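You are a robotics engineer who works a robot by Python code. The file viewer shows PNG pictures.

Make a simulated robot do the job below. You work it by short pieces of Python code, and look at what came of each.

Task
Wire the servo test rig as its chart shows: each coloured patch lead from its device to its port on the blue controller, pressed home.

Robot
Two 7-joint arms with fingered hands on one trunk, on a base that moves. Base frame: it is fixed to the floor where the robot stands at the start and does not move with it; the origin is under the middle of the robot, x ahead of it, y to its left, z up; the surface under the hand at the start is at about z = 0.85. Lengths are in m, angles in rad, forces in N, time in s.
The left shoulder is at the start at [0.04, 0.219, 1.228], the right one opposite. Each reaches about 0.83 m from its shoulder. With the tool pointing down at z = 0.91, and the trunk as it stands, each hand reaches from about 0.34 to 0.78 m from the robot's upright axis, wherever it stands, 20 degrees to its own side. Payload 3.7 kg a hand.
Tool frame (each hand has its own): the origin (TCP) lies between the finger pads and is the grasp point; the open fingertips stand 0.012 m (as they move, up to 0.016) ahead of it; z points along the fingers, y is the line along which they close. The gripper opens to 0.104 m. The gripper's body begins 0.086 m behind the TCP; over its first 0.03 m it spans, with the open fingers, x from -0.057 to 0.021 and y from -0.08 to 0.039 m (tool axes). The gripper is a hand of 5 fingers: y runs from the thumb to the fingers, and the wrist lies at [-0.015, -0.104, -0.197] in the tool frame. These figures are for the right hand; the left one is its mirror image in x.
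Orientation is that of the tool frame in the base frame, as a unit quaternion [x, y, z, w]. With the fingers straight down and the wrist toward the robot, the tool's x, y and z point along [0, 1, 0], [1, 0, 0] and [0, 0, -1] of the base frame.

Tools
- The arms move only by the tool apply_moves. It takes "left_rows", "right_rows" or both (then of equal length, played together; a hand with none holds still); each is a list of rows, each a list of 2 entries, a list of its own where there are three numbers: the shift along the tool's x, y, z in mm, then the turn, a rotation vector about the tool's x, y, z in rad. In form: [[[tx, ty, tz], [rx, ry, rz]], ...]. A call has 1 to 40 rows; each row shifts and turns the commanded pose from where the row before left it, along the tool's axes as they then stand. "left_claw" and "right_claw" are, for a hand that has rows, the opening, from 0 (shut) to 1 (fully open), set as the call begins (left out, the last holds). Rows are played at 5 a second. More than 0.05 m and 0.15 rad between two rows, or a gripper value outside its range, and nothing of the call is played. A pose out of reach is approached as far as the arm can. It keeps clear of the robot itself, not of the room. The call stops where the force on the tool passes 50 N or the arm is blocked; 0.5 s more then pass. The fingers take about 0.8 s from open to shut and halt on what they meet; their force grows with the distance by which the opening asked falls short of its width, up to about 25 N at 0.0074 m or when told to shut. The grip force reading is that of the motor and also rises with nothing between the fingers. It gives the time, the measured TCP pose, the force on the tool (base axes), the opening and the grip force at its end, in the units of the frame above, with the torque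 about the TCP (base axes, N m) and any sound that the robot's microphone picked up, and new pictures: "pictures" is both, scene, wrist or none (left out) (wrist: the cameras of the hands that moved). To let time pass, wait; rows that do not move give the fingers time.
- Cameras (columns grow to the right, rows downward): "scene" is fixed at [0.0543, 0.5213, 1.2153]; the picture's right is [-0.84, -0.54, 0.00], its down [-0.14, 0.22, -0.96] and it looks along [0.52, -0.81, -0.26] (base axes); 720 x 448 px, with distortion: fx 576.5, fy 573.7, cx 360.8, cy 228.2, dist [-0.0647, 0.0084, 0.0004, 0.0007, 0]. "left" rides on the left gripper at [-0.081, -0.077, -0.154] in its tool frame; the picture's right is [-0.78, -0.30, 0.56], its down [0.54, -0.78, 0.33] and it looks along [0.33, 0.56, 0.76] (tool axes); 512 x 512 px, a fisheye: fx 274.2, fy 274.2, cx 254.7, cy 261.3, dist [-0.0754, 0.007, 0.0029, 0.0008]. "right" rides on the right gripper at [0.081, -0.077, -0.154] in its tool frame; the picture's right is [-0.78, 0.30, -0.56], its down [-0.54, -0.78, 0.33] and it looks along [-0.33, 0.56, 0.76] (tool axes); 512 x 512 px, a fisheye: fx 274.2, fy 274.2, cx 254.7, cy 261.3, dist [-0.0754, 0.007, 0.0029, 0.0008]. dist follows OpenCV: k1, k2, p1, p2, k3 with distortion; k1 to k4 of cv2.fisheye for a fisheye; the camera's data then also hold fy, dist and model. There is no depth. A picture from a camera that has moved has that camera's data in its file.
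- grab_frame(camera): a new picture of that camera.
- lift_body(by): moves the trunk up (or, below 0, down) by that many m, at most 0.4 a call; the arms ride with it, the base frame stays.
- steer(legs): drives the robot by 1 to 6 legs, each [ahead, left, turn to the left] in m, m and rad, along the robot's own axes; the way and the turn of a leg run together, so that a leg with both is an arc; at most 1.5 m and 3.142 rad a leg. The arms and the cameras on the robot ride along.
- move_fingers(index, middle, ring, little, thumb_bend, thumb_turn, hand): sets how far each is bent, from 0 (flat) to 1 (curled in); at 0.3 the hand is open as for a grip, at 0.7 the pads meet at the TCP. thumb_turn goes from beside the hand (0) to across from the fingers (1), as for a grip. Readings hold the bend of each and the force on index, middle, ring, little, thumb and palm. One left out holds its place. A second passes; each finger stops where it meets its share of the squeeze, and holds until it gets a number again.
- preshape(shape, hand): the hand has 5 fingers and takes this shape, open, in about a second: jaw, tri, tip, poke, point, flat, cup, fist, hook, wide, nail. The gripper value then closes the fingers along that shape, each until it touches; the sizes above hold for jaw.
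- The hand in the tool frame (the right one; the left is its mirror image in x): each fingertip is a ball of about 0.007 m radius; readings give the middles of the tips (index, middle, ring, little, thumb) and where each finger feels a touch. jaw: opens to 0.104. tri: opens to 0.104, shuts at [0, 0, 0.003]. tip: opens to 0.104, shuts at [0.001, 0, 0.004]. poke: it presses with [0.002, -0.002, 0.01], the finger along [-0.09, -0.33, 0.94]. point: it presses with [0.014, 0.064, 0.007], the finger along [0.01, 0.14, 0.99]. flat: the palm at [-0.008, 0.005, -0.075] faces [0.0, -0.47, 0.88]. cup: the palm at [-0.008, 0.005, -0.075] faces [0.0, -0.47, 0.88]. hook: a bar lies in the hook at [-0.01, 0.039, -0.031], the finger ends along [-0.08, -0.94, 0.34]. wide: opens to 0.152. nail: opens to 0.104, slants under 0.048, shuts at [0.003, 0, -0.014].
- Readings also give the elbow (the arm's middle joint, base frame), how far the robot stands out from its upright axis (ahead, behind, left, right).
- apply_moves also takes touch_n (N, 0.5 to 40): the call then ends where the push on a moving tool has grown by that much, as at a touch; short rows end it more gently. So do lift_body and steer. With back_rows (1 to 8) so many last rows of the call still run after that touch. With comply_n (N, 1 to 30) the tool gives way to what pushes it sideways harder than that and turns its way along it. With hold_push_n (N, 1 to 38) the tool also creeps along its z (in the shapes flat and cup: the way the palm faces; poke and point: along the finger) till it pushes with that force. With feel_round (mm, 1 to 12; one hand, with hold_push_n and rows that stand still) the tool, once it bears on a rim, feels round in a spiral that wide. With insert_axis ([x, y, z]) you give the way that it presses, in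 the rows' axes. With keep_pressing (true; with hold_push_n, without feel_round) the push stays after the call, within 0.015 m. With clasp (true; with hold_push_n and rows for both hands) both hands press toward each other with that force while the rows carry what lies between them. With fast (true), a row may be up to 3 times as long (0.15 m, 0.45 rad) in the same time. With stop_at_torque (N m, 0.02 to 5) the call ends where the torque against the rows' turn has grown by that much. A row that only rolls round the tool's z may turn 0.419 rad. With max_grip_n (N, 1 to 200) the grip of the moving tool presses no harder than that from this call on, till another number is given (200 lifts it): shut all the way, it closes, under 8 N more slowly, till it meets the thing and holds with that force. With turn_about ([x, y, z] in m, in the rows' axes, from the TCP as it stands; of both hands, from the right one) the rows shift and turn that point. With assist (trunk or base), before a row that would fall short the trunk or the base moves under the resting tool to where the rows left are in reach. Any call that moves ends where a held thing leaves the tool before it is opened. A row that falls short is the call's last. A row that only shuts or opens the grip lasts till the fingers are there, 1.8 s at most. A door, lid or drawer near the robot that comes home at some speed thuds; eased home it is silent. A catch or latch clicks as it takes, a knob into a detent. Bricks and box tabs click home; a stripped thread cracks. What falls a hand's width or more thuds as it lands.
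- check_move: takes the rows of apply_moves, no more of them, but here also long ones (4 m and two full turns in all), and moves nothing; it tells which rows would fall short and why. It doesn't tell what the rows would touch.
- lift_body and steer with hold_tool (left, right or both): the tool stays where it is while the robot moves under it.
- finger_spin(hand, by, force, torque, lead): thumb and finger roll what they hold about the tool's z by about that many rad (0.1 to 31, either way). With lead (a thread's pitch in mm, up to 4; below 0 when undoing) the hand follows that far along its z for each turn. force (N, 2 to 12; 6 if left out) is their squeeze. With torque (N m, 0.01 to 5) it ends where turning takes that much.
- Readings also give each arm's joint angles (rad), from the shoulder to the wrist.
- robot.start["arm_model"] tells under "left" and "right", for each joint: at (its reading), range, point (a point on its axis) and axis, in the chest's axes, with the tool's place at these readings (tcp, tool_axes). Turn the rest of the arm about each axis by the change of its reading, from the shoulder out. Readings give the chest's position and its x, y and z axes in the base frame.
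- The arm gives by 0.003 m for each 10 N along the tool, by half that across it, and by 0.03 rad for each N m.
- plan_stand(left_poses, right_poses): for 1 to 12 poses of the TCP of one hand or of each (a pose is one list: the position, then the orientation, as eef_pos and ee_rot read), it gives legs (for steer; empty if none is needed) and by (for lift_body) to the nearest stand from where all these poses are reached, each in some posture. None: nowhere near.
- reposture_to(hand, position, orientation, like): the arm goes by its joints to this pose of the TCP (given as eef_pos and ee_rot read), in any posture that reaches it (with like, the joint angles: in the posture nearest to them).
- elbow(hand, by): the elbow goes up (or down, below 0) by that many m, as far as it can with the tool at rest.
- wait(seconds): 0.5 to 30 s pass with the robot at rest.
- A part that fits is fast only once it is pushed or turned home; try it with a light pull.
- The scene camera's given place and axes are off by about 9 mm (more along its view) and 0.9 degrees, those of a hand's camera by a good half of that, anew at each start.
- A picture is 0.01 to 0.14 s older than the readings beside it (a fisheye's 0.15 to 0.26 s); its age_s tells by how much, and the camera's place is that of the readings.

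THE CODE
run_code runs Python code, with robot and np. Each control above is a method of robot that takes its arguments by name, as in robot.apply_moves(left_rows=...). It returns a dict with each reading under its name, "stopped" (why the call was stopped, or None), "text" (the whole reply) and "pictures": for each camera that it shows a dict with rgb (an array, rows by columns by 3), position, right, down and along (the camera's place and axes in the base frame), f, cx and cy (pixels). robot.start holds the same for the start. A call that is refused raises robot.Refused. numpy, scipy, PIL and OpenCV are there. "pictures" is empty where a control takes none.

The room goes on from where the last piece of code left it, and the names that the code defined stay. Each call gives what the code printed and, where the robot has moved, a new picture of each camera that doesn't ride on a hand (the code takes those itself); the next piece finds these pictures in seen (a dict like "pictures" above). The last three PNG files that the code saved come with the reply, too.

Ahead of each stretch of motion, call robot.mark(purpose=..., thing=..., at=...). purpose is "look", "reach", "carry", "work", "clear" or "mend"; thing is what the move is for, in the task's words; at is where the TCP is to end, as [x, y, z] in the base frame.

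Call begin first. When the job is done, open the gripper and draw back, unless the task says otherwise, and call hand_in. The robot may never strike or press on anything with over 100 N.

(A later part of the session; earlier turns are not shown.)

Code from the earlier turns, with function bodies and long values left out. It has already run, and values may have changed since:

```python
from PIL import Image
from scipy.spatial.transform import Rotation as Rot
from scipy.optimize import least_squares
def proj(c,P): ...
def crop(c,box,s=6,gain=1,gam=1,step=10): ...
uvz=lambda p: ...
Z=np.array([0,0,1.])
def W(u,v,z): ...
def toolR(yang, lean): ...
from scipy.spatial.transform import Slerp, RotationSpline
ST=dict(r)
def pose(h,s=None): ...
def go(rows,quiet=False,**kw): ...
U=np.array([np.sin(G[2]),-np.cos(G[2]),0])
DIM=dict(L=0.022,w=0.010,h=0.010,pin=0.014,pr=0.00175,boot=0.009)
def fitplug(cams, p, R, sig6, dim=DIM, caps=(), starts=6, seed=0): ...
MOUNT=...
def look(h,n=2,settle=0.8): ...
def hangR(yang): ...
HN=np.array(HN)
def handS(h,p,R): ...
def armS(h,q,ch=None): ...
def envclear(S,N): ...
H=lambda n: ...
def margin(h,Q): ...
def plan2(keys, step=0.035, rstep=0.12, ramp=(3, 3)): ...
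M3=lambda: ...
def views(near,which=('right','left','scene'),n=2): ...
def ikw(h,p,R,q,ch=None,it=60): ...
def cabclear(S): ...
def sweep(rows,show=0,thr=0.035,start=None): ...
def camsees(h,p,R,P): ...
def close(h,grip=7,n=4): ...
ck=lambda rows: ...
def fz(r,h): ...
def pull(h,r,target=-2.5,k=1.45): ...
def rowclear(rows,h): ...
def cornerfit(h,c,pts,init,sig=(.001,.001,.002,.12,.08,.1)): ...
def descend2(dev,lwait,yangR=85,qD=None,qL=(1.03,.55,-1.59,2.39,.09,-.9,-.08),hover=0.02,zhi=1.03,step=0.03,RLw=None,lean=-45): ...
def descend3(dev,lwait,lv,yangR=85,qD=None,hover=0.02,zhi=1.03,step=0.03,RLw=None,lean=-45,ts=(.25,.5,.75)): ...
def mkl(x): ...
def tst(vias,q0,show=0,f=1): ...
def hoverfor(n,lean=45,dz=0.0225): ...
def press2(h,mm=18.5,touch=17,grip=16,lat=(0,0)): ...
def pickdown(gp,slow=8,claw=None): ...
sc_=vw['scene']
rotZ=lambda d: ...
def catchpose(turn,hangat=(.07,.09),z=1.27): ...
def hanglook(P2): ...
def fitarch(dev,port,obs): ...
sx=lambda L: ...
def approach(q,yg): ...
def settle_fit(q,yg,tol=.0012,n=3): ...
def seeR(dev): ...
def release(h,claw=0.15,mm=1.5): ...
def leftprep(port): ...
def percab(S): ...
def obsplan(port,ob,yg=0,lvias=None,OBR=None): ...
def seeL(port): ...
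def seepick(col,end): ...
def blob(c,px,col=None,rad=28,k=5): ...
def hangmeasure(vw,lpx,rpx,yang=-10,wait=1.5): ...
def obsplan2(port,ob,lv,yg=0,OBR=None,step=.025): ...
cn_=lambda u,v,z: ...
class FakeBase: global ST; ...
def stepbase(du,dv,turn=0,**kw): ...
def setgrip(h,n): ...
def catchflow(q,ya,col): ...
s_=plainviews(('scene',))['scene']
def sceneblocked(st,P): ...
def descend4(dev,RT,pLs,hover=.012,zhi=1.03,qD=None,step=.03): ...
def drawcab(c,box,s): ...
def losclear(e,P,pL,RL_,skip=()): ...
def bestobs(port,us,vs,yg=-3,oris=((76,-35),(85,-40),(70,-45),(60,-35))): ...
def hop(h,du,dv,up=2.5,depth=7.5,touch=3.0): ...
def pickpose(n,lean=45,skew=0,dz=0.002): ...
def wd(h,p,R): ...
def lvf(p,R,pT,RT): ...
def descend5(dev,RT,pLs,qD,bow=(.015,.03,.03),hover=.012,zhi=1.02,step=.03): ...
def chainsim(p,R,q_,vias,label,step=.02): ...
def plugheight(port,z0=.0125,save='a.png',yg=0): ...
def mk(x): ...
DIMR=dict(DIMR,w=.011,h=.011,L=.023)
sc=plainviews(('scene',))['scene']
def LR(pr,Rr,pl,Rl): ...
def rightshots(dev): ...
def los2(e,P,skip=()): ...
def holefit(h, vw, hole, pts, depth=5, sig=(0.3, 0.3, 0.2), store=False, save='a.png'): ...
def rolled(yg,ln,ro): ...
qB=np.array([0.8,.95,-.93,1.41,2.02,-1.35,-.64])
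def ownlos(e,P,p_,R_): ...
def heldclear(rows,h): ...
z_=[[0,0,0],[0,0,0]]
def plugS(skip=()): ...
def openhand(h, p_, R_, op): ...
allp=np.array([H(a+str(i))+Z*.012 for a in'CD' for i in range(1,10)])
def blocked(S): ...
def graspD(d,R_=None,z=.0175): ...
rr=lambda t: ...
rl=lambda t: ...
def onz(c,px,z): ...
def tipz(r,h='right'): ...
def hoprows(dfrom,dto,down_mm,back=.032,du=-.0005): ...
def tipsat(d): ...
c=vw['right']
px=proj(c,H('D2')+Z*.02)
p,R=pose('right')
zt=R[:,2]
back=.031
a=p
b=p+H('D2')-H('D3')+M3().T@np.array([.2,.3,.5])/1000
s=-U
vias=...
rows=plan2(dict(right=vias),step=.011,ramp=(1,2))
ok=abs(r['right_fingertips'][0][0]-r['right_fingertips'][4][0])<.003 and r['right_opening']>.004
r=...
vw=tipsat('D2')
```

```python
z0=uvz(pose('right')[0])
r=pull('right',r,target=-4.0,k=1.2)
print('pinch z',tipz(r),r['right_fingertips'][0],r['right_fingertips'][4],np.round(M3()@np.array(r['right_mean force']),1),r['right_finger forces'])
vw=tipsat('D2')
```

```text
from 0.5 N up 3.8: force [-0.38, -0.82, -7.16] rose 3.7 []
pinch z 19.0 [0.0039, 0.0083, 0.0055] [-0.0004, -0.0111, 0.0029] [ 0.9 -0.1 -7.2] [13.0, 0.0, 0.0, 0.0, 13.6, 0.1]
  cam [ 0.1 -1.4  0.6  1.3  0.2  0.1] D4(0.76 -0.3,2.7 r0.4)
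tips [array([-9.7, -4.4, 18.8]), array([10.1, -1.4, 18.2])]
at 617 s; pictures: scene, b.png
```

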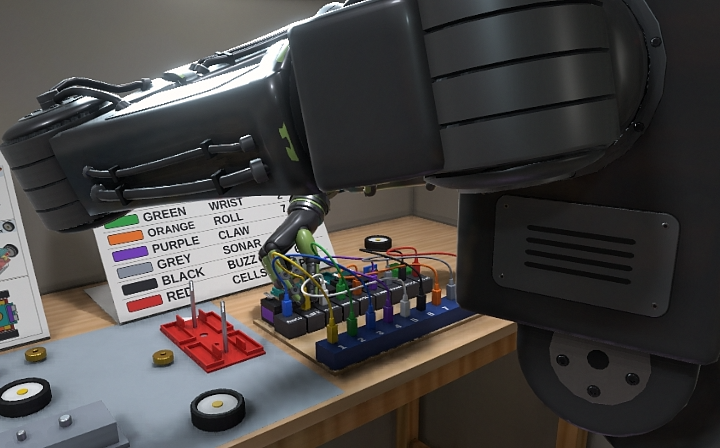

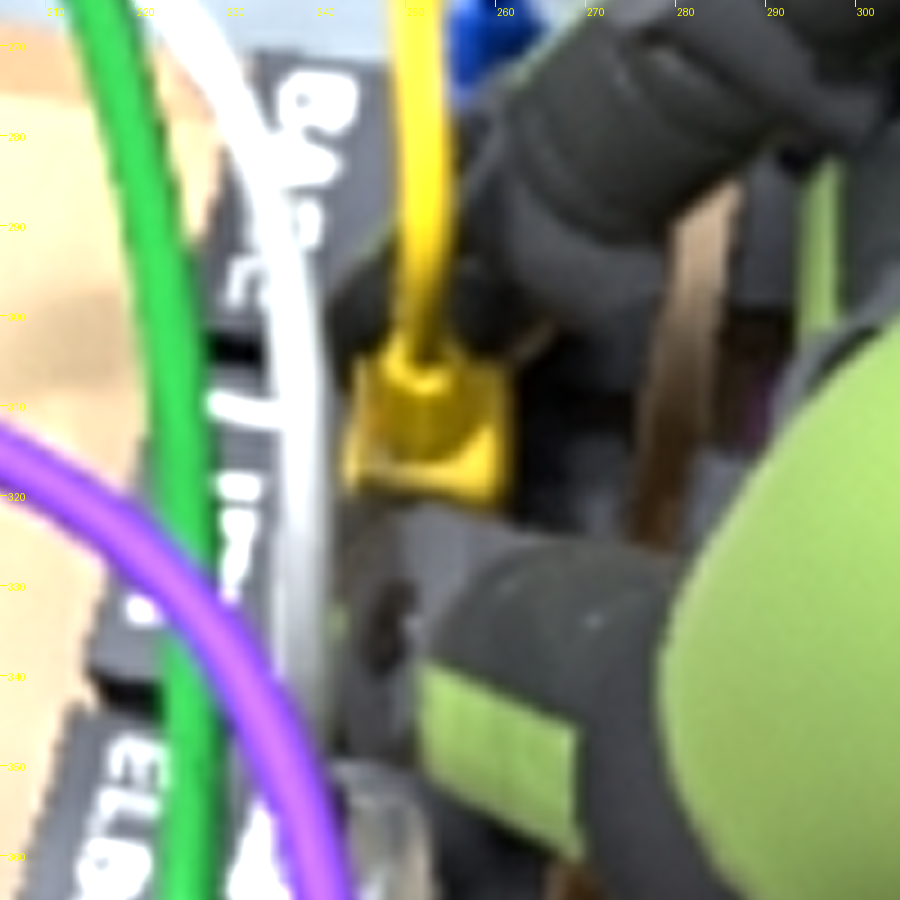

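```python
pl,Rl=pose('left'); SLf=np.vstack([handS('left',pl,Rl),armS('left',np.array(ST['left_joint angles']))]); out=[]
for yg in(120,140,160):
  for ln in(-35,-50,-60):
    R_=toolR(yg,ln)
    for u in(.08,.13,.18):
      for v in(.16,.2,.23):
        for z in(1.0,1.04):
            p_=W(u,v,z); e=p_+R_@MOUNT['right'][0]; S=openhand('right',p_,R_,.035); Sx=S[HN!='cam']; vis=0
            for k in range(1,10):
                P_=H('D%d'%k)+Z*.003; d=P_-e; t=np.clip((Sx[:,:3]-e)@d/(d@d),0,1); own=(np.linalg.norm(e+t[:,None]*d-Sx[:,:3],axis=1)-Sx[:,3]).min()
                vis+=own>.004 and np.linalg.norm(camsees('right',p_,R_,P_)-[255,261])<245
            if vis<9: continue
            qq,ok=ikw('right',p_,R_,qB)
            if not ok: continue
            SS=np.vstack([S,armS('right',qq)]); N=np.r_[HN,['arm']*(len(SS)-len(HN))]
            lr=(np.linalg.norm(SS[:,None,:3]-SLf[None,:,:3],axis=2)-SS[:,None,3]-SLf[None,:,3]).min()
            out.append((round(float(uvz(e)[1]),3),np.round(uvz(e),2),(u,v,z,yg,ln),np.round(qq,2),'mg %.2f'%margin('right',qq[None]).min(),sorted(envclear(SS,N))[0],'LR %.2f'%lr,cabclear(S)[0]))
print(len(out))
for o in sorted(out,key=lambda o:-o[0])[:25]: print(*o[1:])
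```

```text
103
[0.2  0.25 1.15] (0.08, 0.23, 1.0, 140, -60) [ 1.07  0.81 -0.86  0.69  2.26 -1.64 -0.44] mg 0.37 (0.032, 'chart2', 'little') LR 0.13 0.108
[0.2  0.25 1.19] (0.08, 0.23, 1.04, 140, -60) [ 1.11  0.85 -0.85  0.77  2.27 -1.64 -0.34] mg 0.36 (0.052, 'chart3', 'little') LR 0.13 0.134
[0.25 0.25 1.15] (0.13, 0.23, 1.0, 140, -60) [ 1.14  0.8  -0.88  0.46  2.23 -1.79 -0.56] mg 0.22 (0.062, 'chart2', 'ring') LR 0.13 0.132
[0.25 0.25 1.19] (0.13, 0.23, 1.04, 140, -60) [ 1.17  0.85 -0.86  0.58  2.25 -1.78 -0.45] mg 0.22 (0.077, 'chart2', 'little') LR 0.13 0.157
[0.17 0.24 1.16] (0.08, 0.2, 1.0, 160, -50) [ 1.16  0.75 -0.93  0.69  2.12 -1.83 -0.65] mg 0.17 (0.056, 'chart2', 'little') LR 0.12 0.1
[0.17 0.24 1.2 ] (0.08, 0.2, 1.04, 160, -50) [ 1.21  0.78 -0.91  0.75  2.14 -1.86 -0.56] mg 0.15 (0.076, 'chart3', 'little') LR 0.12 0.127
[0.22 0.24 1.16] (0.13, 0.2, 1.0, 160, -50) [ 1.2   0.76 -0.94  0.53  2.09 -1.95 -0.77] mg 0.06 (0.063, 'chart2', 'little') LR 0.12 0.109
[0.22 0.24 1.2 ] (0.13, 0.2, 1.04, 160, -50) [ 1.25  0.8  -0.92  0.61  2.11 -1.97 -0.67] mg 0.04 (0.081, 'chart3', 'little') LR 0.13 0.134
[0.18 0.23 1.16] (0.08, 0.23, 1.0, 140, -50) [ 1.05  0.89 -0.86  0.9   2.17 -1.51 -0.42] mg 0.49 (0.043, 'chart2', 'little') LR 0.14 0.108
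[0.18 0.23 1.2 ] (0.08, 0.23, 1.04, 140, -50) [ 1.11  0.92 -0.85  0.95  2.17 -1.54 -0.33] mg 0.46 (0.059, 'chart3', 'little') LR 0.14 0.134
[0.23 0.23 1.16] (0.13, 0.23, 1.0, 140, -50) [ 1.07  0.92 -0.85  0.76  2.18 -1.63 -0.52] mg 0.38 (0.065, 'chart2', 'little') LR 0.14 0.132
[0.23 0.23 1.2 ] (0.13, 0.23, 1.04, 140, -50) [ 1.13  0.95 -0.84  0.82  2.17 -1.66 -0.43] mg 0.35 (0.081, 'chart3', 'little') LR 0.14 0.157
[0.28 0.23 1.16] (0.18, 0.23, 1.0, 140, -50) [ 1.15  0.9  -0.86  0.52  2.13 -1.78 -0.65] mg 0.23 (0.089, 'chart2', 'index') LR 0.14 0.163
[0.28 0.23 1.2 ] (0.18, 0.23, 1.04, 140, -50) [ 1.19  0.93 -0.84  0.6   2.13 -1.8  -0.55] mg 0.21 (0.104, 'wall', 'wrist') LR 0.14 0.184
[0.16 0.22 1.17] (0.08, 0.23, 1.0, 160, -35) [ 1.2   0.78 -0.91  0.8   1.97 -1.7  -0.72] mg 0.31 (0.049, 'chart3', 'little') LR 0.12 0.121
[0.16 0.22 1.21] (0.08, 0.23, 1.04, 160, -35) [ 1.26  0.79 -0.9   0.83  1.98 -1.75 -0.65] mg 0.26 (0.07, 'chart3', 'little') LR 0.13 0.145
[0.21 0.22 1.17] (0.13, 0.23, 1.0, 160, -35) [ 1.22  0.81 -0.91  0.68  1.96 -1.79 -0.83] mg 0.22 (0.055, 'chart3', 'little') LR 0.13 0.135
[0.21 0.22 1.21] (0.13, 0.23, 1.04, 160, -35) [ 1.28  0.83 -0.9   0.72  1.96 -1.84 -0.76] mg 0.17 (0.074, 'chart3', 'little') LR 0.13 0.156
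[0.26 0.22 1.17] (0.18, 0.23, 1.0, 160, -35) [ 1.28  0.8  -0.92  0.46  1.91 -1.9  -1.  ] mg 0.11 (0.086, 'chart2', 'little') LR 0.13 0.151
[0.26 0.22 1.21] (0.18, 0.23, 1.04, 160, -35) [ 1.34  0.83 -0.91  0.51  1.9  -1.94 -0.91] mg 0.06 (0.099, 'chart3', 'little') LR 0.13 0.171
[0.2  0.22 1.15] (0.08, 0.2, 1.0, 140, -60) [ 0.95  0.93 -0.84  0.96  2.33 -1.53 -0.37] mg 0.48 (0.059, 'chart2', 'little') LR 0.14 0.089
[0.3  0.22 1.15] (0.18, 0.2, 1.0, 140, -60) [ 1.04  0.94 -0.85  0.59  2.29 -1.82 -0.57] mg 0.19 (0.093, 'wall', 'wrist') LR 0.14 0.141
[0.2  0.21 1.15] (0.08, 0.23, 1.0, 120, -60) [ 0.78  1.08 -0.77  1.2   2.37 -1.12 -0.19] mg 0.50 (0.06, 'chart2', 'little') LR 0.15 0.096
[0.2  0.21 1.19] (0.08, 0.23, 1.04, 120, -60) [ 0.85  1.11 -0.77  1.26  2.35 -1.14 -0.1 ] mg 0.51 (0.077, 'chart2', 'little') LR 0.15 0.124
[0.25 0.21 1.15] (0.13, 0.23, 1.0, 120, -60) [ 0.78  1.11 -0.75  1.08  2.41 -1.25 -0.28] mg 0.45 (0.072, 'chart2', 'index') LR 0.15 0.119
at 617 s; pictures: none, as the robot has not moved
```

```python
p,R=pose('right'); zt=R[:,2]; pE=W(.12,.19,1.04); RE=toolR(145,-48)
m1=p-zt*.035; m2=W(-.082,.152,.958)
rowsA=plan2(dict(right=[(p-zt*.018,R),(m1,R),(m2,R)]),step=.02,ramp=(2,1)); stA=sweep(rowsA,thr=.05); print(ck(rowsA))
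sr=Slerp([0,1],Rot.from_matrix([R,RE]))
for t,pp in((.3,W(-.03,.168,.99)),(.7,W(.05,.182,1.022)),(1,pE)):
    R_=sr(t).as_matrix(); qq,ok=ikw('right',pp,R_,np.array(ST['right_joint angles'])); S=np.vstack([openhand('right',pp,R_,.04),armS('right',qq)]); N=np.r_[HN,['arm']*(len(S)-len(HN))]
    print(ok,np.round(qq,2),sorted(envclear(S,N))[:2],cabclear(S)[:2],(np.linalg.norm(S[:,None,:3]-SLf[None,:,:3],axis=2)-S[:,None,3]-SLf[None,:,3]).min().round(3))
```

```text
rows 6 near: [(0.002, 'r:lead', 'yellow', 'index', 0), (0.015, 'r:dev', 'index', 0), (0.015, 'r:horn', 'little', 0), (0.016, 'r:servo', 'index', 0), (0.036, 'r:axle', 'index', 0), (0.045, 'r:table', 'index', 0)]
  end right [ 1.21  0.62 -1.26  1.08  2.16 -1.44 -0.62] elbow [0.21 0.04 1.13] min margin 0.56
every row is in reach
True [ 1.22  0.77 -1.21  1.13  2.22 -1.45 -0.54] [(0.082, 'chart4', 'wrist'), (0.083, 'horn', 'thumb')] (0.048, 'black') 0.123
True [ 1.2   0.97 -1.15  1.15  2.31 -1.48 -0.47] [(0.092, 'chart2', 'little'), (0.094, 'chart3', 'little')] (0.092, 'black') 0.144
True [ 1.18  1.1  -1.11  1.08  2.37 -1.53 -0.46] [(0.102, 'chart3', 'little'), (0.106, 'chart2', 'little')] (0.135, 'black') 0.152
at 617 s; pictures: scene
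```

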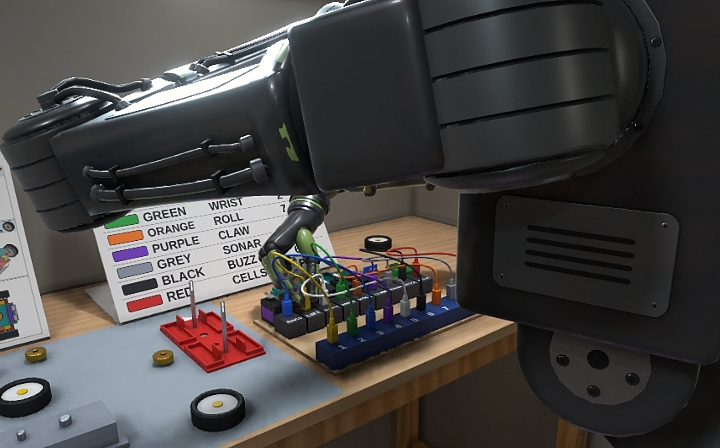

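```python
robot.mark(purpose='clear',thing='servo test rig',at=[float(x) for x in pE])
ra=rowsA['right_rows']; ra[0]=[list(map(float,np.array(ra[0][0])+R.T@Z*2.0)),ra[0][1]]
r=go({'right_rows':[[list(map(float,R.T@(-Z)*4.2)),[0,0,0]],z_]+ra},right_claw=0.13)
if not r['stopped']:
    rowsB=plan2(dict(right=[(W(-.03,.168,.99),sr(.3).as_matrix()),(W(.05,.182,1.022),sr(.7).as_matrix()),(pE,RE)]),step=.035,ramp=(1,3))
    print(ck(rowsB)); r=go(rowsB,right_claw=0.7)
vw=views(H('D5'),n=4)
crop(vw['scene'],(245,225,480,375),7,gain=1.35,step=0).save('a.png')
Image.fromarray(np.hstack([vw['left']['rgb'],vw['right']['rgb']]).astype(np.uint8)).resize((1792,896),Image.BICUBIC).save('c.png')
px=proj(vw['right'],allp); x0,y0=(px.min(0)-30).astype(int); x1,y1=(px.max(0)+30).astype(int); print(x0,y0,x1,y1)
crop(vw['right'],(max(x0,0),y0,x1,y1),6,gain=1.5,step=0).save('b.png')
```

```text
t 618.9 stopped: None
  > right joints allow a turn about the tool's z of: [2.793, -0.698]
  right uvz [-0.0841  0.1535  0.9595] F [0.2 0.2 0.1] T [-0.01  0.01 -0.02] open 0.0143 grip 0.2 ff [0.1, 0.0, 0.0, 0.0, 0.0, 0.1] 
     q [1.208, 0.607, -1.234, 1.079, 2.14, -1.45, -0.604] elbow [0.209 0.035 1.124] tips [0.0009, 0.0136, 0.004] [-0.0003, -0.015, 0.0033]
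every row is in reach
t 621.6 stopped: None
  > right joints allow a turn about the tool's z of: [2.618, -0.698]
  right uvz [0.1219 0.1901 1.0392] F [-0.4  0.5  0.2] T [0.01 0.01 0.02] open 0.0727 grip 0.1 ff [0.0, 0.0, 0.0, 0.1, 0.0, 0.0] 
     q [1.168, 1.103, -1.094, 1.098, 2.368, -1.524, -0.454] elbow [ 0.342 -0.035  1.162] tips [0.001, 0.0432, 0.0037] [0.0, -0.0436, 0.003]
  cam [-0.2  0.3  0.1 -0.6  0.1  0.1] C6(0.79 -0.3,-0.4 r0.4) C7(0.74 -0.1,0.0 r0.3) D3(0.83 -0.4,-0.7 r0.6) D4(0.81 1.2,6.2 r6.7) D5(0.86 0.0,-0.7 r0.4) D6(0.80 0.0,-0.4 r0.1) D7(0.89 0.1,-0.2 r0.1) D8(0.87 0.1,-0.6 r0.2) D9(0.90 0.3,-0.2 r0.2)
  cam [ 0.7 -0.3  0.1  1.6  0.9  0.1] C3(0.97 -0.7,0.7 r0.1) C4(0.99 -0.7,0.6 r0.1) C5(0.98 -0.7,0.6 r0.0) C6(0.98 -0.8,0.6 r0.1) C7(0.99 -0.7,0.8 r0.1) D1(0.77 1.2,3.3 r3.2) D3(0.98 -0.7,0.7 r0.1) D5(0.82 -0.3,0.1 r0.6) D6(0.99 -0.8,0.6 r0.1) D7(0.78 -0.3,0.9 r0.5) D8(0.81 -0.8,0.7 r0.2) D9(0.84 -0.4,0.8 r0.3)
99 220 245 446
at 622 s; pictures: scene, a.png, c.png, b.png
```

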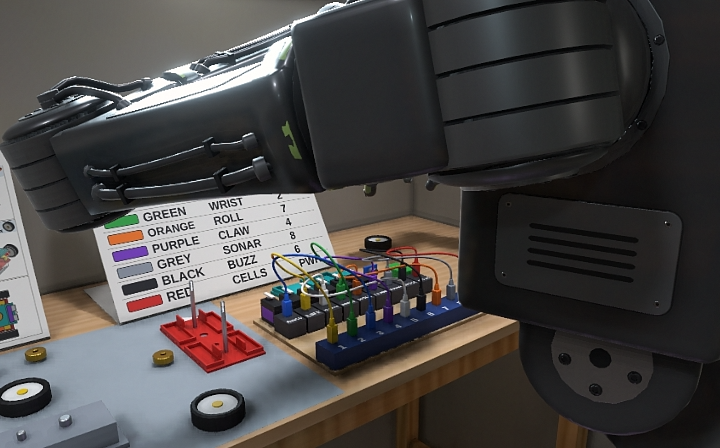

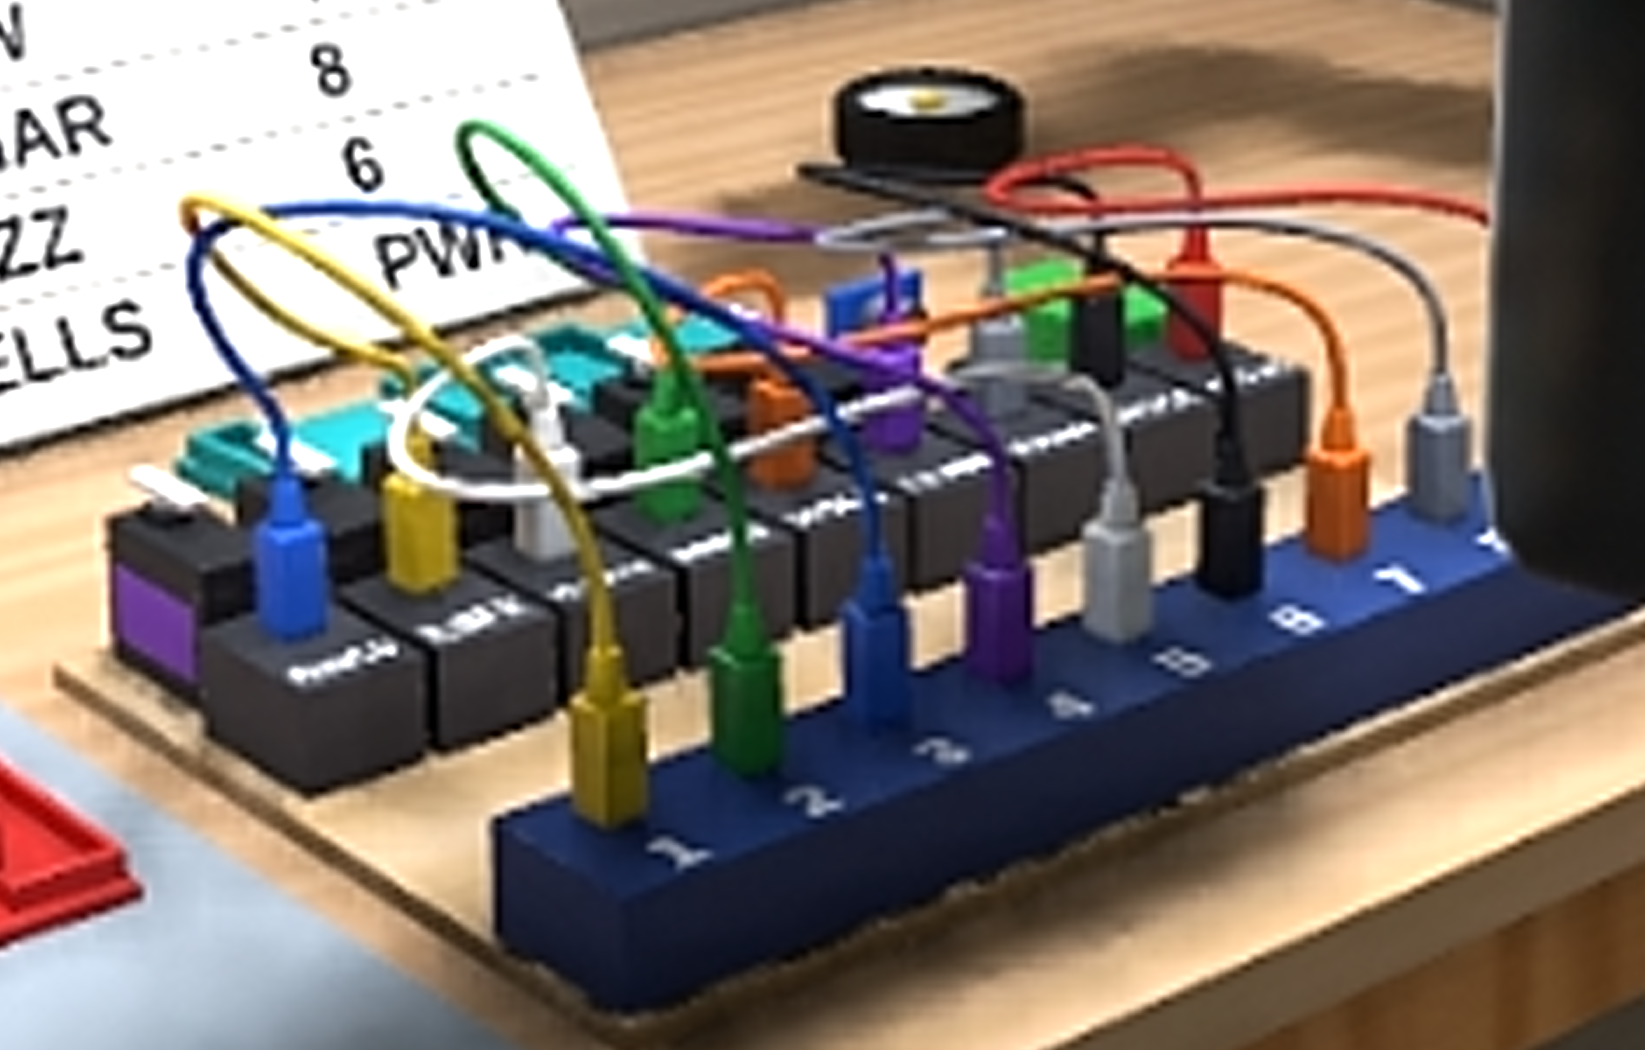

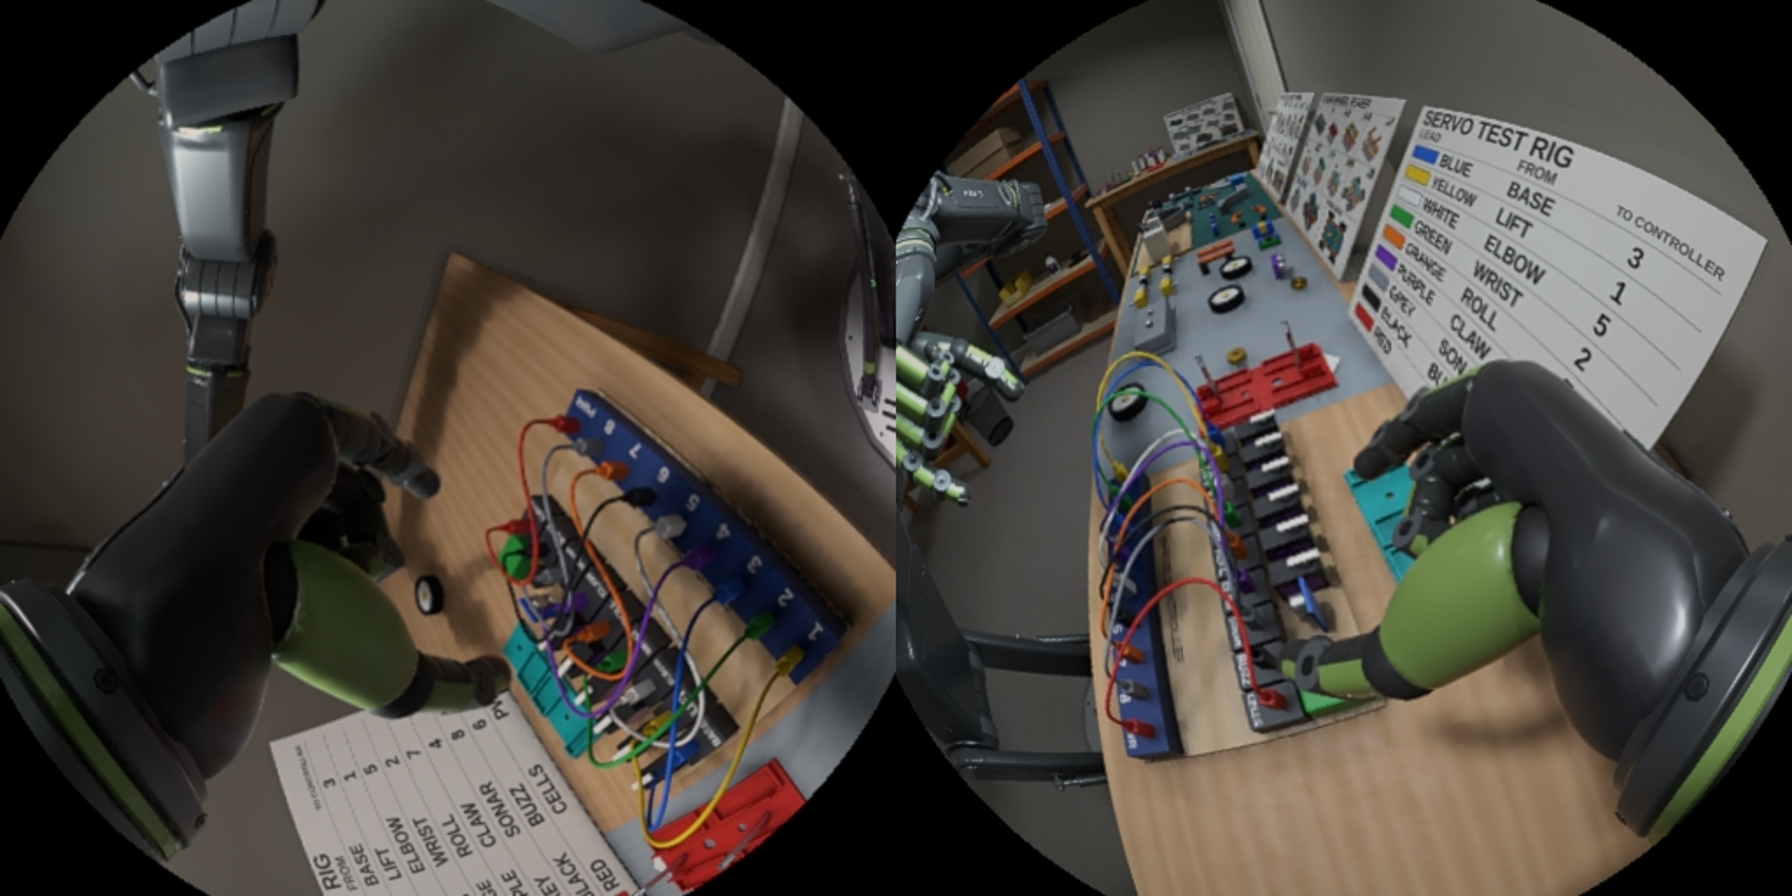

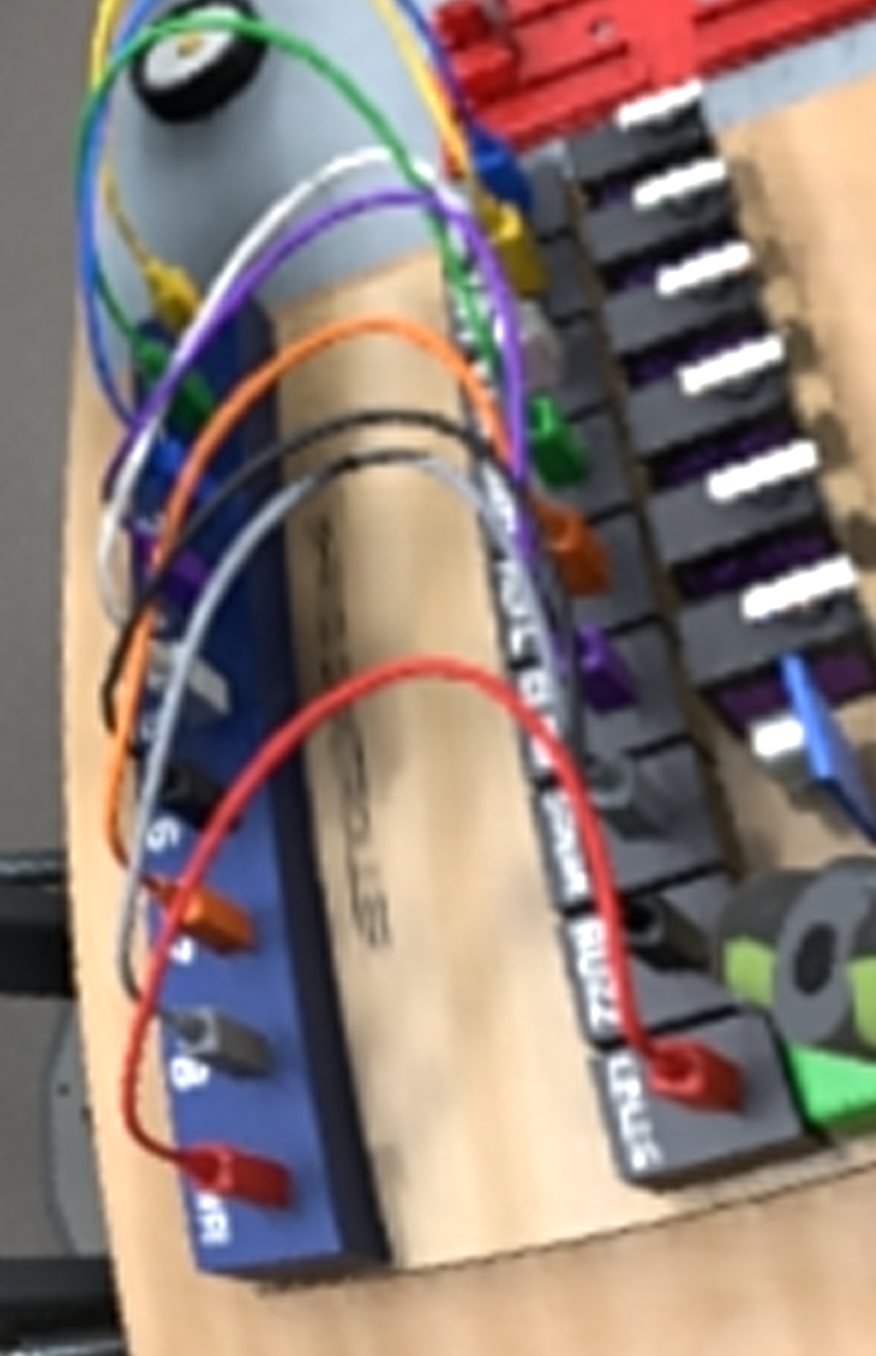

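```python
c=look('scene',8,0); c=dict(c); c['caps']=[]; c['name']='scene'
cs=vw['scene']; cs2=dict(cs); cs2['rgb']=c['rgb']; cs2['caps']=[]
for k in list(cs2):
    if k not in c and k not in('caps','name','unfit'): print('extra',k)
dims={k:(DIMR if k[1]=='9' else DIM) for k in [a+str(i) for a in'CD' for i in range(1,10)]}
res_={}
for k in ['D%d'%i for i in range(1,10)]+['C%d'%i for i in range(1,9)]:
    dm=dict(dims[k]); dm['pin']=0.0005
    q,Rq,e,s=fitplug([cs],H(k)+Z*(dm['L']/2+.0005),hangR(0),(.0006,.0006,.002,.03,.03,.3),dm,starts=5)
    res_[k]=(q,Rq,dm); print(k,'gap mm %.1f'%(((q-H(k))[2]-dm['L']/2)*1000),'score %.0f'%s,'yaw %.0f'%np.degrees(e[5]))
crop(cs2,(272,270,372,325),17,gain=1.35,step=5).save('a.png')
```

```text
D1 gap mm 1.1 score -87 yaw -4
D2 gap mm 2.8 score -102 yaw -6
D3 gap mm 1.2 score -97 yaw -1
D4 gap mm 2.9 score -67 yaw -3
D5 gap mm 0.6 score -78 yaw 1
D6 gap mm 0.8 score -68 yaw 1
D7 gap mm 2.9 score -67 yaw 7
D8 gap mm 1.6 score -87 yaw 6
D9 gap mm 0.0 score -90 yaw 19
C1 gap mm 1.8 score -112 yaw -4
C2 gap mm 0.0 score -98 yaw -0
C3 gap mm 1.6 score -92 yaw 7
C4 gap mm 2.9 score -88 yaw -4
C5 gap mm 2.2 score -89 yaw -2
C6 gap mm 0.3 score -109 yaw 5
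C7 gap mm 0.2 score -103 yaw 0
C8 gap mm 0.3 score -85 yaw 5
at 622 s; pictures: a.png
```

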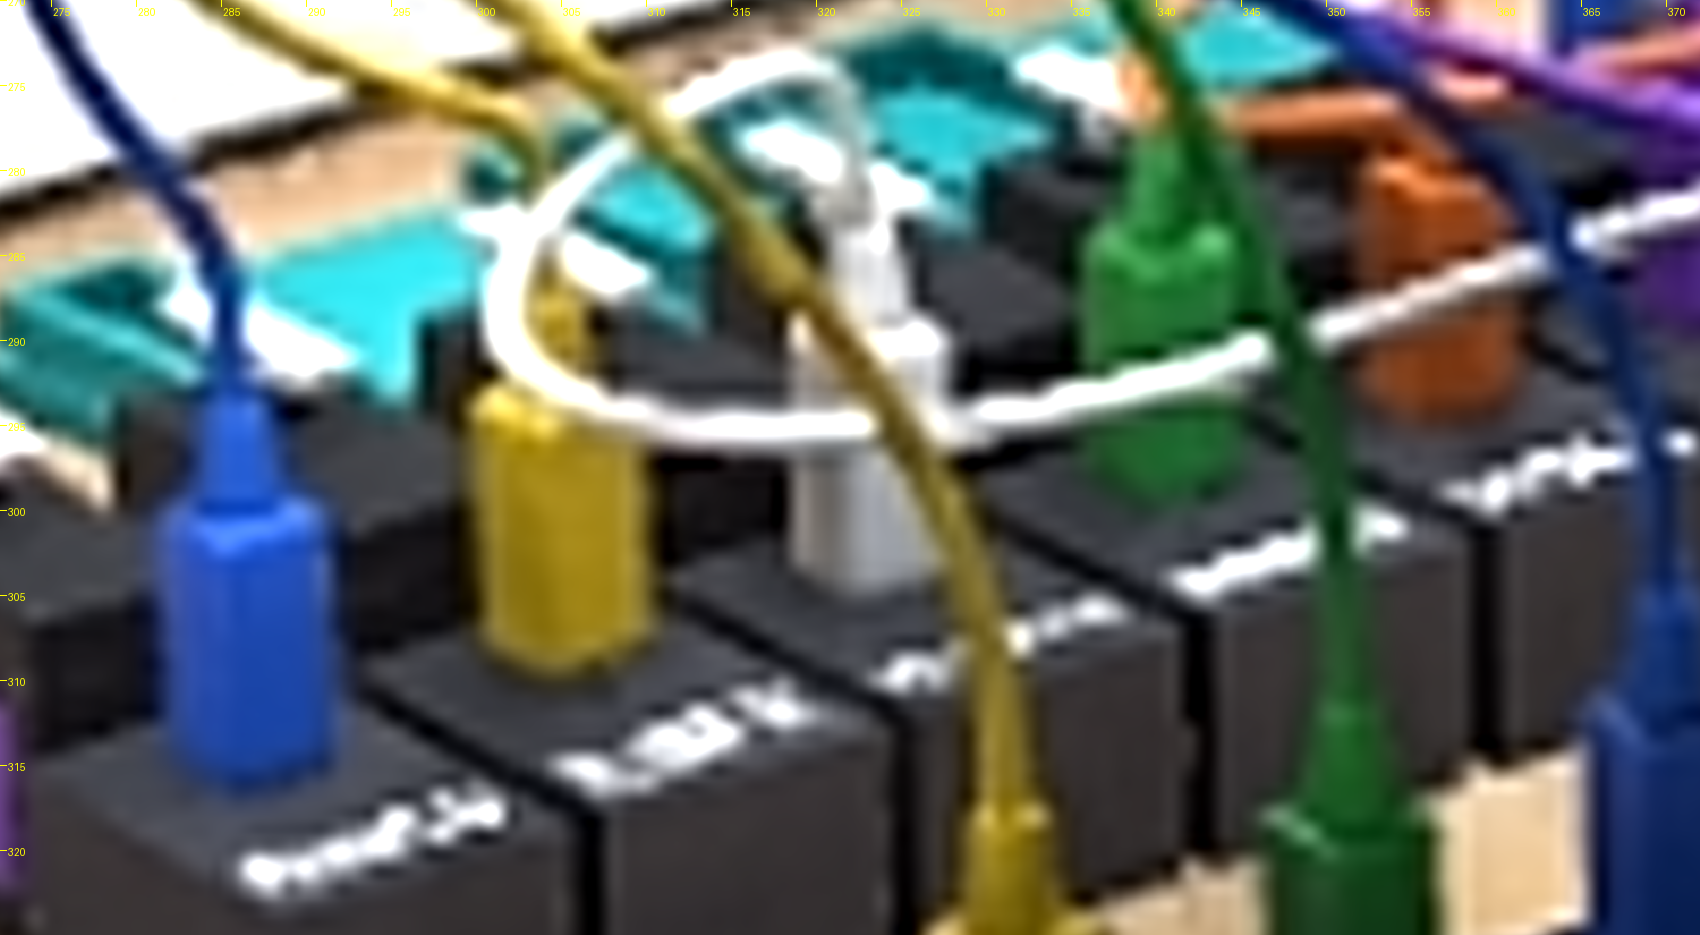

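```python
def walk(o,path,depth=0):
    if isinstance(o,dict):
        if 'rgb' in o and hasattr(o['rgb'],'shape'):
            if o['rgb'].shape[:2]==(448,720): yield path,o
            return
        if depth<3:
            for k,v in list(o.items()): yield from walk(v,path+'/'+str(k),depth+1)
    elif isinstance(o,(list,tuple)) and depth<3 and len(o)<400:
        for i,v in enumerate(o):
            if isinstance(v,(dict,list,tuple)): yield from walk(v,path+'/'+str(i),depth+1)
found=[]
for k,v in list(globals().items()):
    if k.startswith('__') or k=='found': continue
    found+=list(walk(v,k))
for pth,o in found:
    im=o['rgb']; print(pth,np.round(im[302,305].astype(float)),np.round(im[292,340].astype(float)),np.round(im[275,373].astype(float)))
import glob,os; print([(f,os.path.getmtime(f)) for f in glob.glob('*.png')][:40])
```

```text
seen/scene [123. 103.  20.] [231. 250. 235.] [ 68.  25. 111.]
fr/scene [63. 34. 67.] [33. 15. 53.] [67. 62. 65.]
c [123. 102.  20.] [231. 250. 236.] [ 67.  25. 110.]
S0 [62. 33. 67.] [34. 16. 54.] [66. 61. 65.]
OBS/0/0 [62. 33. 67.] [34. 16. 54.] [66. 61. 65.]
OBS/1/0 [62. 33. 67.] [34. 16. 54.] [66. 61. 65.]
OBS/2/0 [62. 33. 67.] [34. 16. 54.] [66. 61. 65.]
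OBS/3/0 [62. 33. 67.] [34. 16. 54.] [66. 61. 65.]
OBS/4/0 [62. 33. 67.] [34. 16. 54.] [66. 61. 65.]
OBS/5/0 [62. 33. 67.] [34. 16. 54.] [66. 61. 65.]
OBS/6/0 [62. 33. 67.] [34. 16. 54.] [66. 61. 65.]
OBS/7/0 [62. 33. 67.] [34. 16. 54.] [66. 61. 65.]
OBS/8/0 [62. 33. 67.] [34. 16. 54.] [66. 61. 65.]
OBS/9/0 [62. 33. 67.] [34. 16. 54.] [66. 61. 65.]
OBS/10/0 [62. 33. 67.] [34. 16. 54.] [66. 61. 65.]
OBS/11/0 [62. 33. 67.] [34. 16. 54.] [66. 61. 65.]
OBS/12/0 [62. 33. 67.] [34. 16. 54.] [66. 61. 65.]
OBS/13/0 [62. 33. 67.] [34. 16. 54.] [66. 61. 65.]
OBS/14/0 [62. 33. 67.] [34. 16. 54.] [66. 61. 65.]
OBS/15/0 [62. 33. 67.] [34. 16. 54.] [66. 61. 65.]
OBS/16/0 [62. 33. 67.] [34. 16. 54.] [66. 61. 65.]
OBS/17/0 [62. 33. 67.] [34. 16. 54.] [66. 61. 65.]
OBS/18/0 [62. 33. 67.] [34. 16. 54.] [66. 61. 65.]
OBS/19/0 [62. 33. 67.] [34. 16. 54.] [66. 61. 65.]
OBS/20/0 [62. 33. 67.] [34. 16. 54.] [66. 61. 65.]
OBS/21/0 [62. 33. 67.] [34. 16. 54.] [66. 61. 65.]
OBS/22/0 [62. 33. 67.] [34. 16. 54.] [66. 61. 65.]
OBS/23/0 [62. 33. 67.] [34. 16. 54.] [66. 61. 65.]
OBS/24/0 [62. 33. 67.] [34. 16. 54.] [66. 61. 65.]
OBS/79/0 [62. 33. 67.] [34. 16. 54.] [66. 61. 65.]
OBS/80/0 [62. 33. 67.] [34. 16. 54.] [66. 61. 65.]
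OBS/81/0 [62. 33. 67.] [34. 16. 54.] [66. 61. 65.]
OBS/82/0 [62. 33. 67.] [34. 16. 54.] [66. 61. 65.]
OBS/83/0 [62. 33. 67.] [34. 16. 54.] [66. 61. 65.]
OBS/84/0 [62. 33. 67.] [34. 16. 54.] [66. 61. 65.]
OBS/85/0 [62. 33. 67.] [34. 16. 54.] [66. 61. 65.]
OBS/86/0 [62. 33. 67.] [34. 16. 54.] [66. 61. 65.]
OBS/87/0 [62. 33. 67.] [34. 16. 54.] [66. 61. 65.]
OBS/88/0 [62. 33. 67.] [34. 16. 54.] [66. 61. 65.]
OBS/89/0 [62. 33. 67.] [34. 16. 54.] [66. 61. 65.]
OBS/90/0 [62. 33. 67.] [34. 16. 54.] [66. 61. 65.]
OBS/91/0 [62. 33. 67.] [34. 16. 54.] [66. 61. 65.]
OBS/92/0 [62. 33. 67.] [34. 16. 54.] [66. 61. 65.]
OBS/93/0 [62. 33. 67.] [34. 16. 54.] [66. 61. 65.]
OBS/94/0 [62. 33. 67.] [34. 16. 54.] [66. 61. 65.]
OBS/121/0 [62. 33. 67.] [34. 16. 54.] [66. 61. 65.]
OBS/122/0 [62. 33. 67.] [34. 16. 54.] [66. 61. 65.]
OBS/123/0 [62. 33. 67.] [34. 16. 54.] [66. 61. 65.]
Sc [61. 32. 66.] [23. 17. 34.] [116. 105. 106.]
S1 [62. 34. 67.] [33. 16. 54.] [66. 62. 65.]
S2 [62. 33. 66.] [33. 16. 53.] [68. 64. 67.]
cams/0 [62. 33. 67.] [34. 16. 54.] [66. 61. 65.]
cs [123. 103.  20.] [231. 249. 236.] [ 67.  25. 110.]
Sa [62. 33. 67.] [34. 16. 54.] [66. 61. 65.]
VW/0/0 [62. 33. 67.] [34. 16. 54.] [66. 61. 65.]
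fit/0/0 [62. 33. 67.] [34. 16. 54.] [66. 61. 65.]
sc [126. 103.  17.] [202. 221. 214.] [ 57.  22. 100.]
SCAL [62. 33. 67.] [34. 16. 54.] [66. 61. 65.]
vw/scene [123. 103.  20.] [231. 249. 236.] [ 67.  25. 110.]
Sb [62. 33. 67.] [34. 16. 54.] [66. 61. 65.]
s_ [122. 100.  14.] [25. 86. 37.] [71. 68. 67.]
sc_ [124. 103.  15.] [28. 12. 45.] [71. 68. 68.]
vwP/scene [22. 22. 19.] [31. 28. 32.] [28. 28. 29.]
cs2 [123. 102.  20.] [231. 250. 236.] [ 67.  25. 110.]
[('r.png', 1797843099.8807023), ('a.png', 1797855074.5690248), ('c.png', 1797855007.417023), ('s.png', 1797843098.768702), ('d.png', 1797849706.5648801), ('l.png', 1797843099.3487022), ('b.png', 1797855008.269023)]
at 622 s; pictures: none, as the robot has not moved
```

```python
from scipy.ndimage import shift as ndshift, gaussian_filter, map_coordinates
def dshift(A,B,box):
    x0,y0,x1,y1=[int(round(t)) for t in box]; X,Y=np.meshgrid(np.arange(x0,x1+1.),np.arange(y0,y1+1.))
    A=gaussian_filter(A.astype(float),(.5,.5,0)); B=gaussian_filter(B.astype(float),(.5,.5,0)); a=A[y0:y1+1,x0:x1+1]
    sub=B[y0-8:y1+9,x0-8:x1+9]
    def f(x): return (np.stack([map_coordinates(sub[...,k],[Y-y0+8+x[1],X-x0+8+x[0]],order=3,mode='nearest') for k in range(3)],-1)*x[2]-a).ravel()
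    so=least_squares(f,[0,0,1.],loss='soft_l1',f_scale=4,diff_step=None,x_scale=[1,1,.1]); return np.round(so.x[:2],2),round(float(np.median(np.abs(so.fun))),1)
now=cs2['rgb']
for nm,o in(('sc',sc),('s_',s_),('sc_',sc_)):
    print(nm,'ref',dshift(o['rgb'],now,(276,316,325,335)),dshift(o['rgb'],now,(316,340,380,368)))
    for k in ['D1','D2','D3','D4','D5','D6','C1','C2','C3','C4','C5','C7']:
        b0=proj(cs,H(k)); print('  ',k,'base',*dshift(o['rgb'],now,(b0[0]-5,b0[1]-4,b0[0]+5,b0[1]+3.5)),end=';')
    print()
a=crop(sc,(272,270,385,325),14,gain=1.35,step=5); b=crop(cs2,(272,270,385,325),14,gain=1.35,step=5)
im=Image.new('RGB',(a.width,a.height*2)); im.paste(a,(0,0)); im.paste(b,(0,a.height)); im.save('a.png')
```

```text
sc ref (array([-0., -0.]), 0.6) (array([0.02, 0.01]), 1.1)
   D1 base [-0.11  0.06] 1.4;   D2 base [-0.12 -0.65] 2.6;   D3 base [ 0.13 -0.07] 3.2;   D4 base [-0.01  0.  ] 1.9;   D5 base [-0.04 -0.03] 0.9;   D6 base [ 0.23 -0.16] 2.6;   C1 base [ 0.05 -0.  ] 2.4;   C2 base [0.13 0.01] 0.8;   C3 base [0.25 0.15] 1.1;   C4 base [0.33 0.48] 1.9;   C5 base [-0.12  0.27] 6.2;   C7 base [0.05 0.13] 1.8;
s_ ref (array([-0.01, -0.  ]), 0.7) (array([0.45, 0.4 ]), 7.2)
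   D1 base [-0.11  0.06] 1.2;   D2 base [-0.07 -0.58] 3.3;   D3 base [0.03 0.08] 5.9;   D4 base [-0.01  0.01] 2.5;   D5 base [-0.19  0.13] 5.2;   D6 base [ 1.28 -0.11] 12.0;   C1 base [0.24 0.26] 8.0;   C2 base [0.34 0.63] 5.2;   C3 base [0.22 2.38] 5.2;   C4 base [-5.75  5.07] 7.3;   C5 base [0.43 0.14] 8.2;   C7 base [-0.33 -0.36] 7.8;
sc_ ref (array([-0.01,  0.  ]), 0.8) (array([0.53, 0.5 ]), 8.0)
   D1 base [-0.13  0.05] 0.9;   D2 base [-0.1  -0.52] 3.6;   D3 base [0.25 0.02] 6.9;   D4 base [-4.68  1.58] 11.8;   D5 base [-0.3   0.27] 16.1;   D6 base [ 1.23 -0.1 ] 13.0;   C1 base [0.32 0.58] 9.6;   C2 base [-9.58  3.79] 4.3;   C3 base [0.21 3.22] 5.3;   C4 base [-6.53  5.07] 6.8;   C5 base [0.45 0.18] 11.9;   C7 base [-4.67  4.16] 6.2;
at 622 s; pictures: a.png
```

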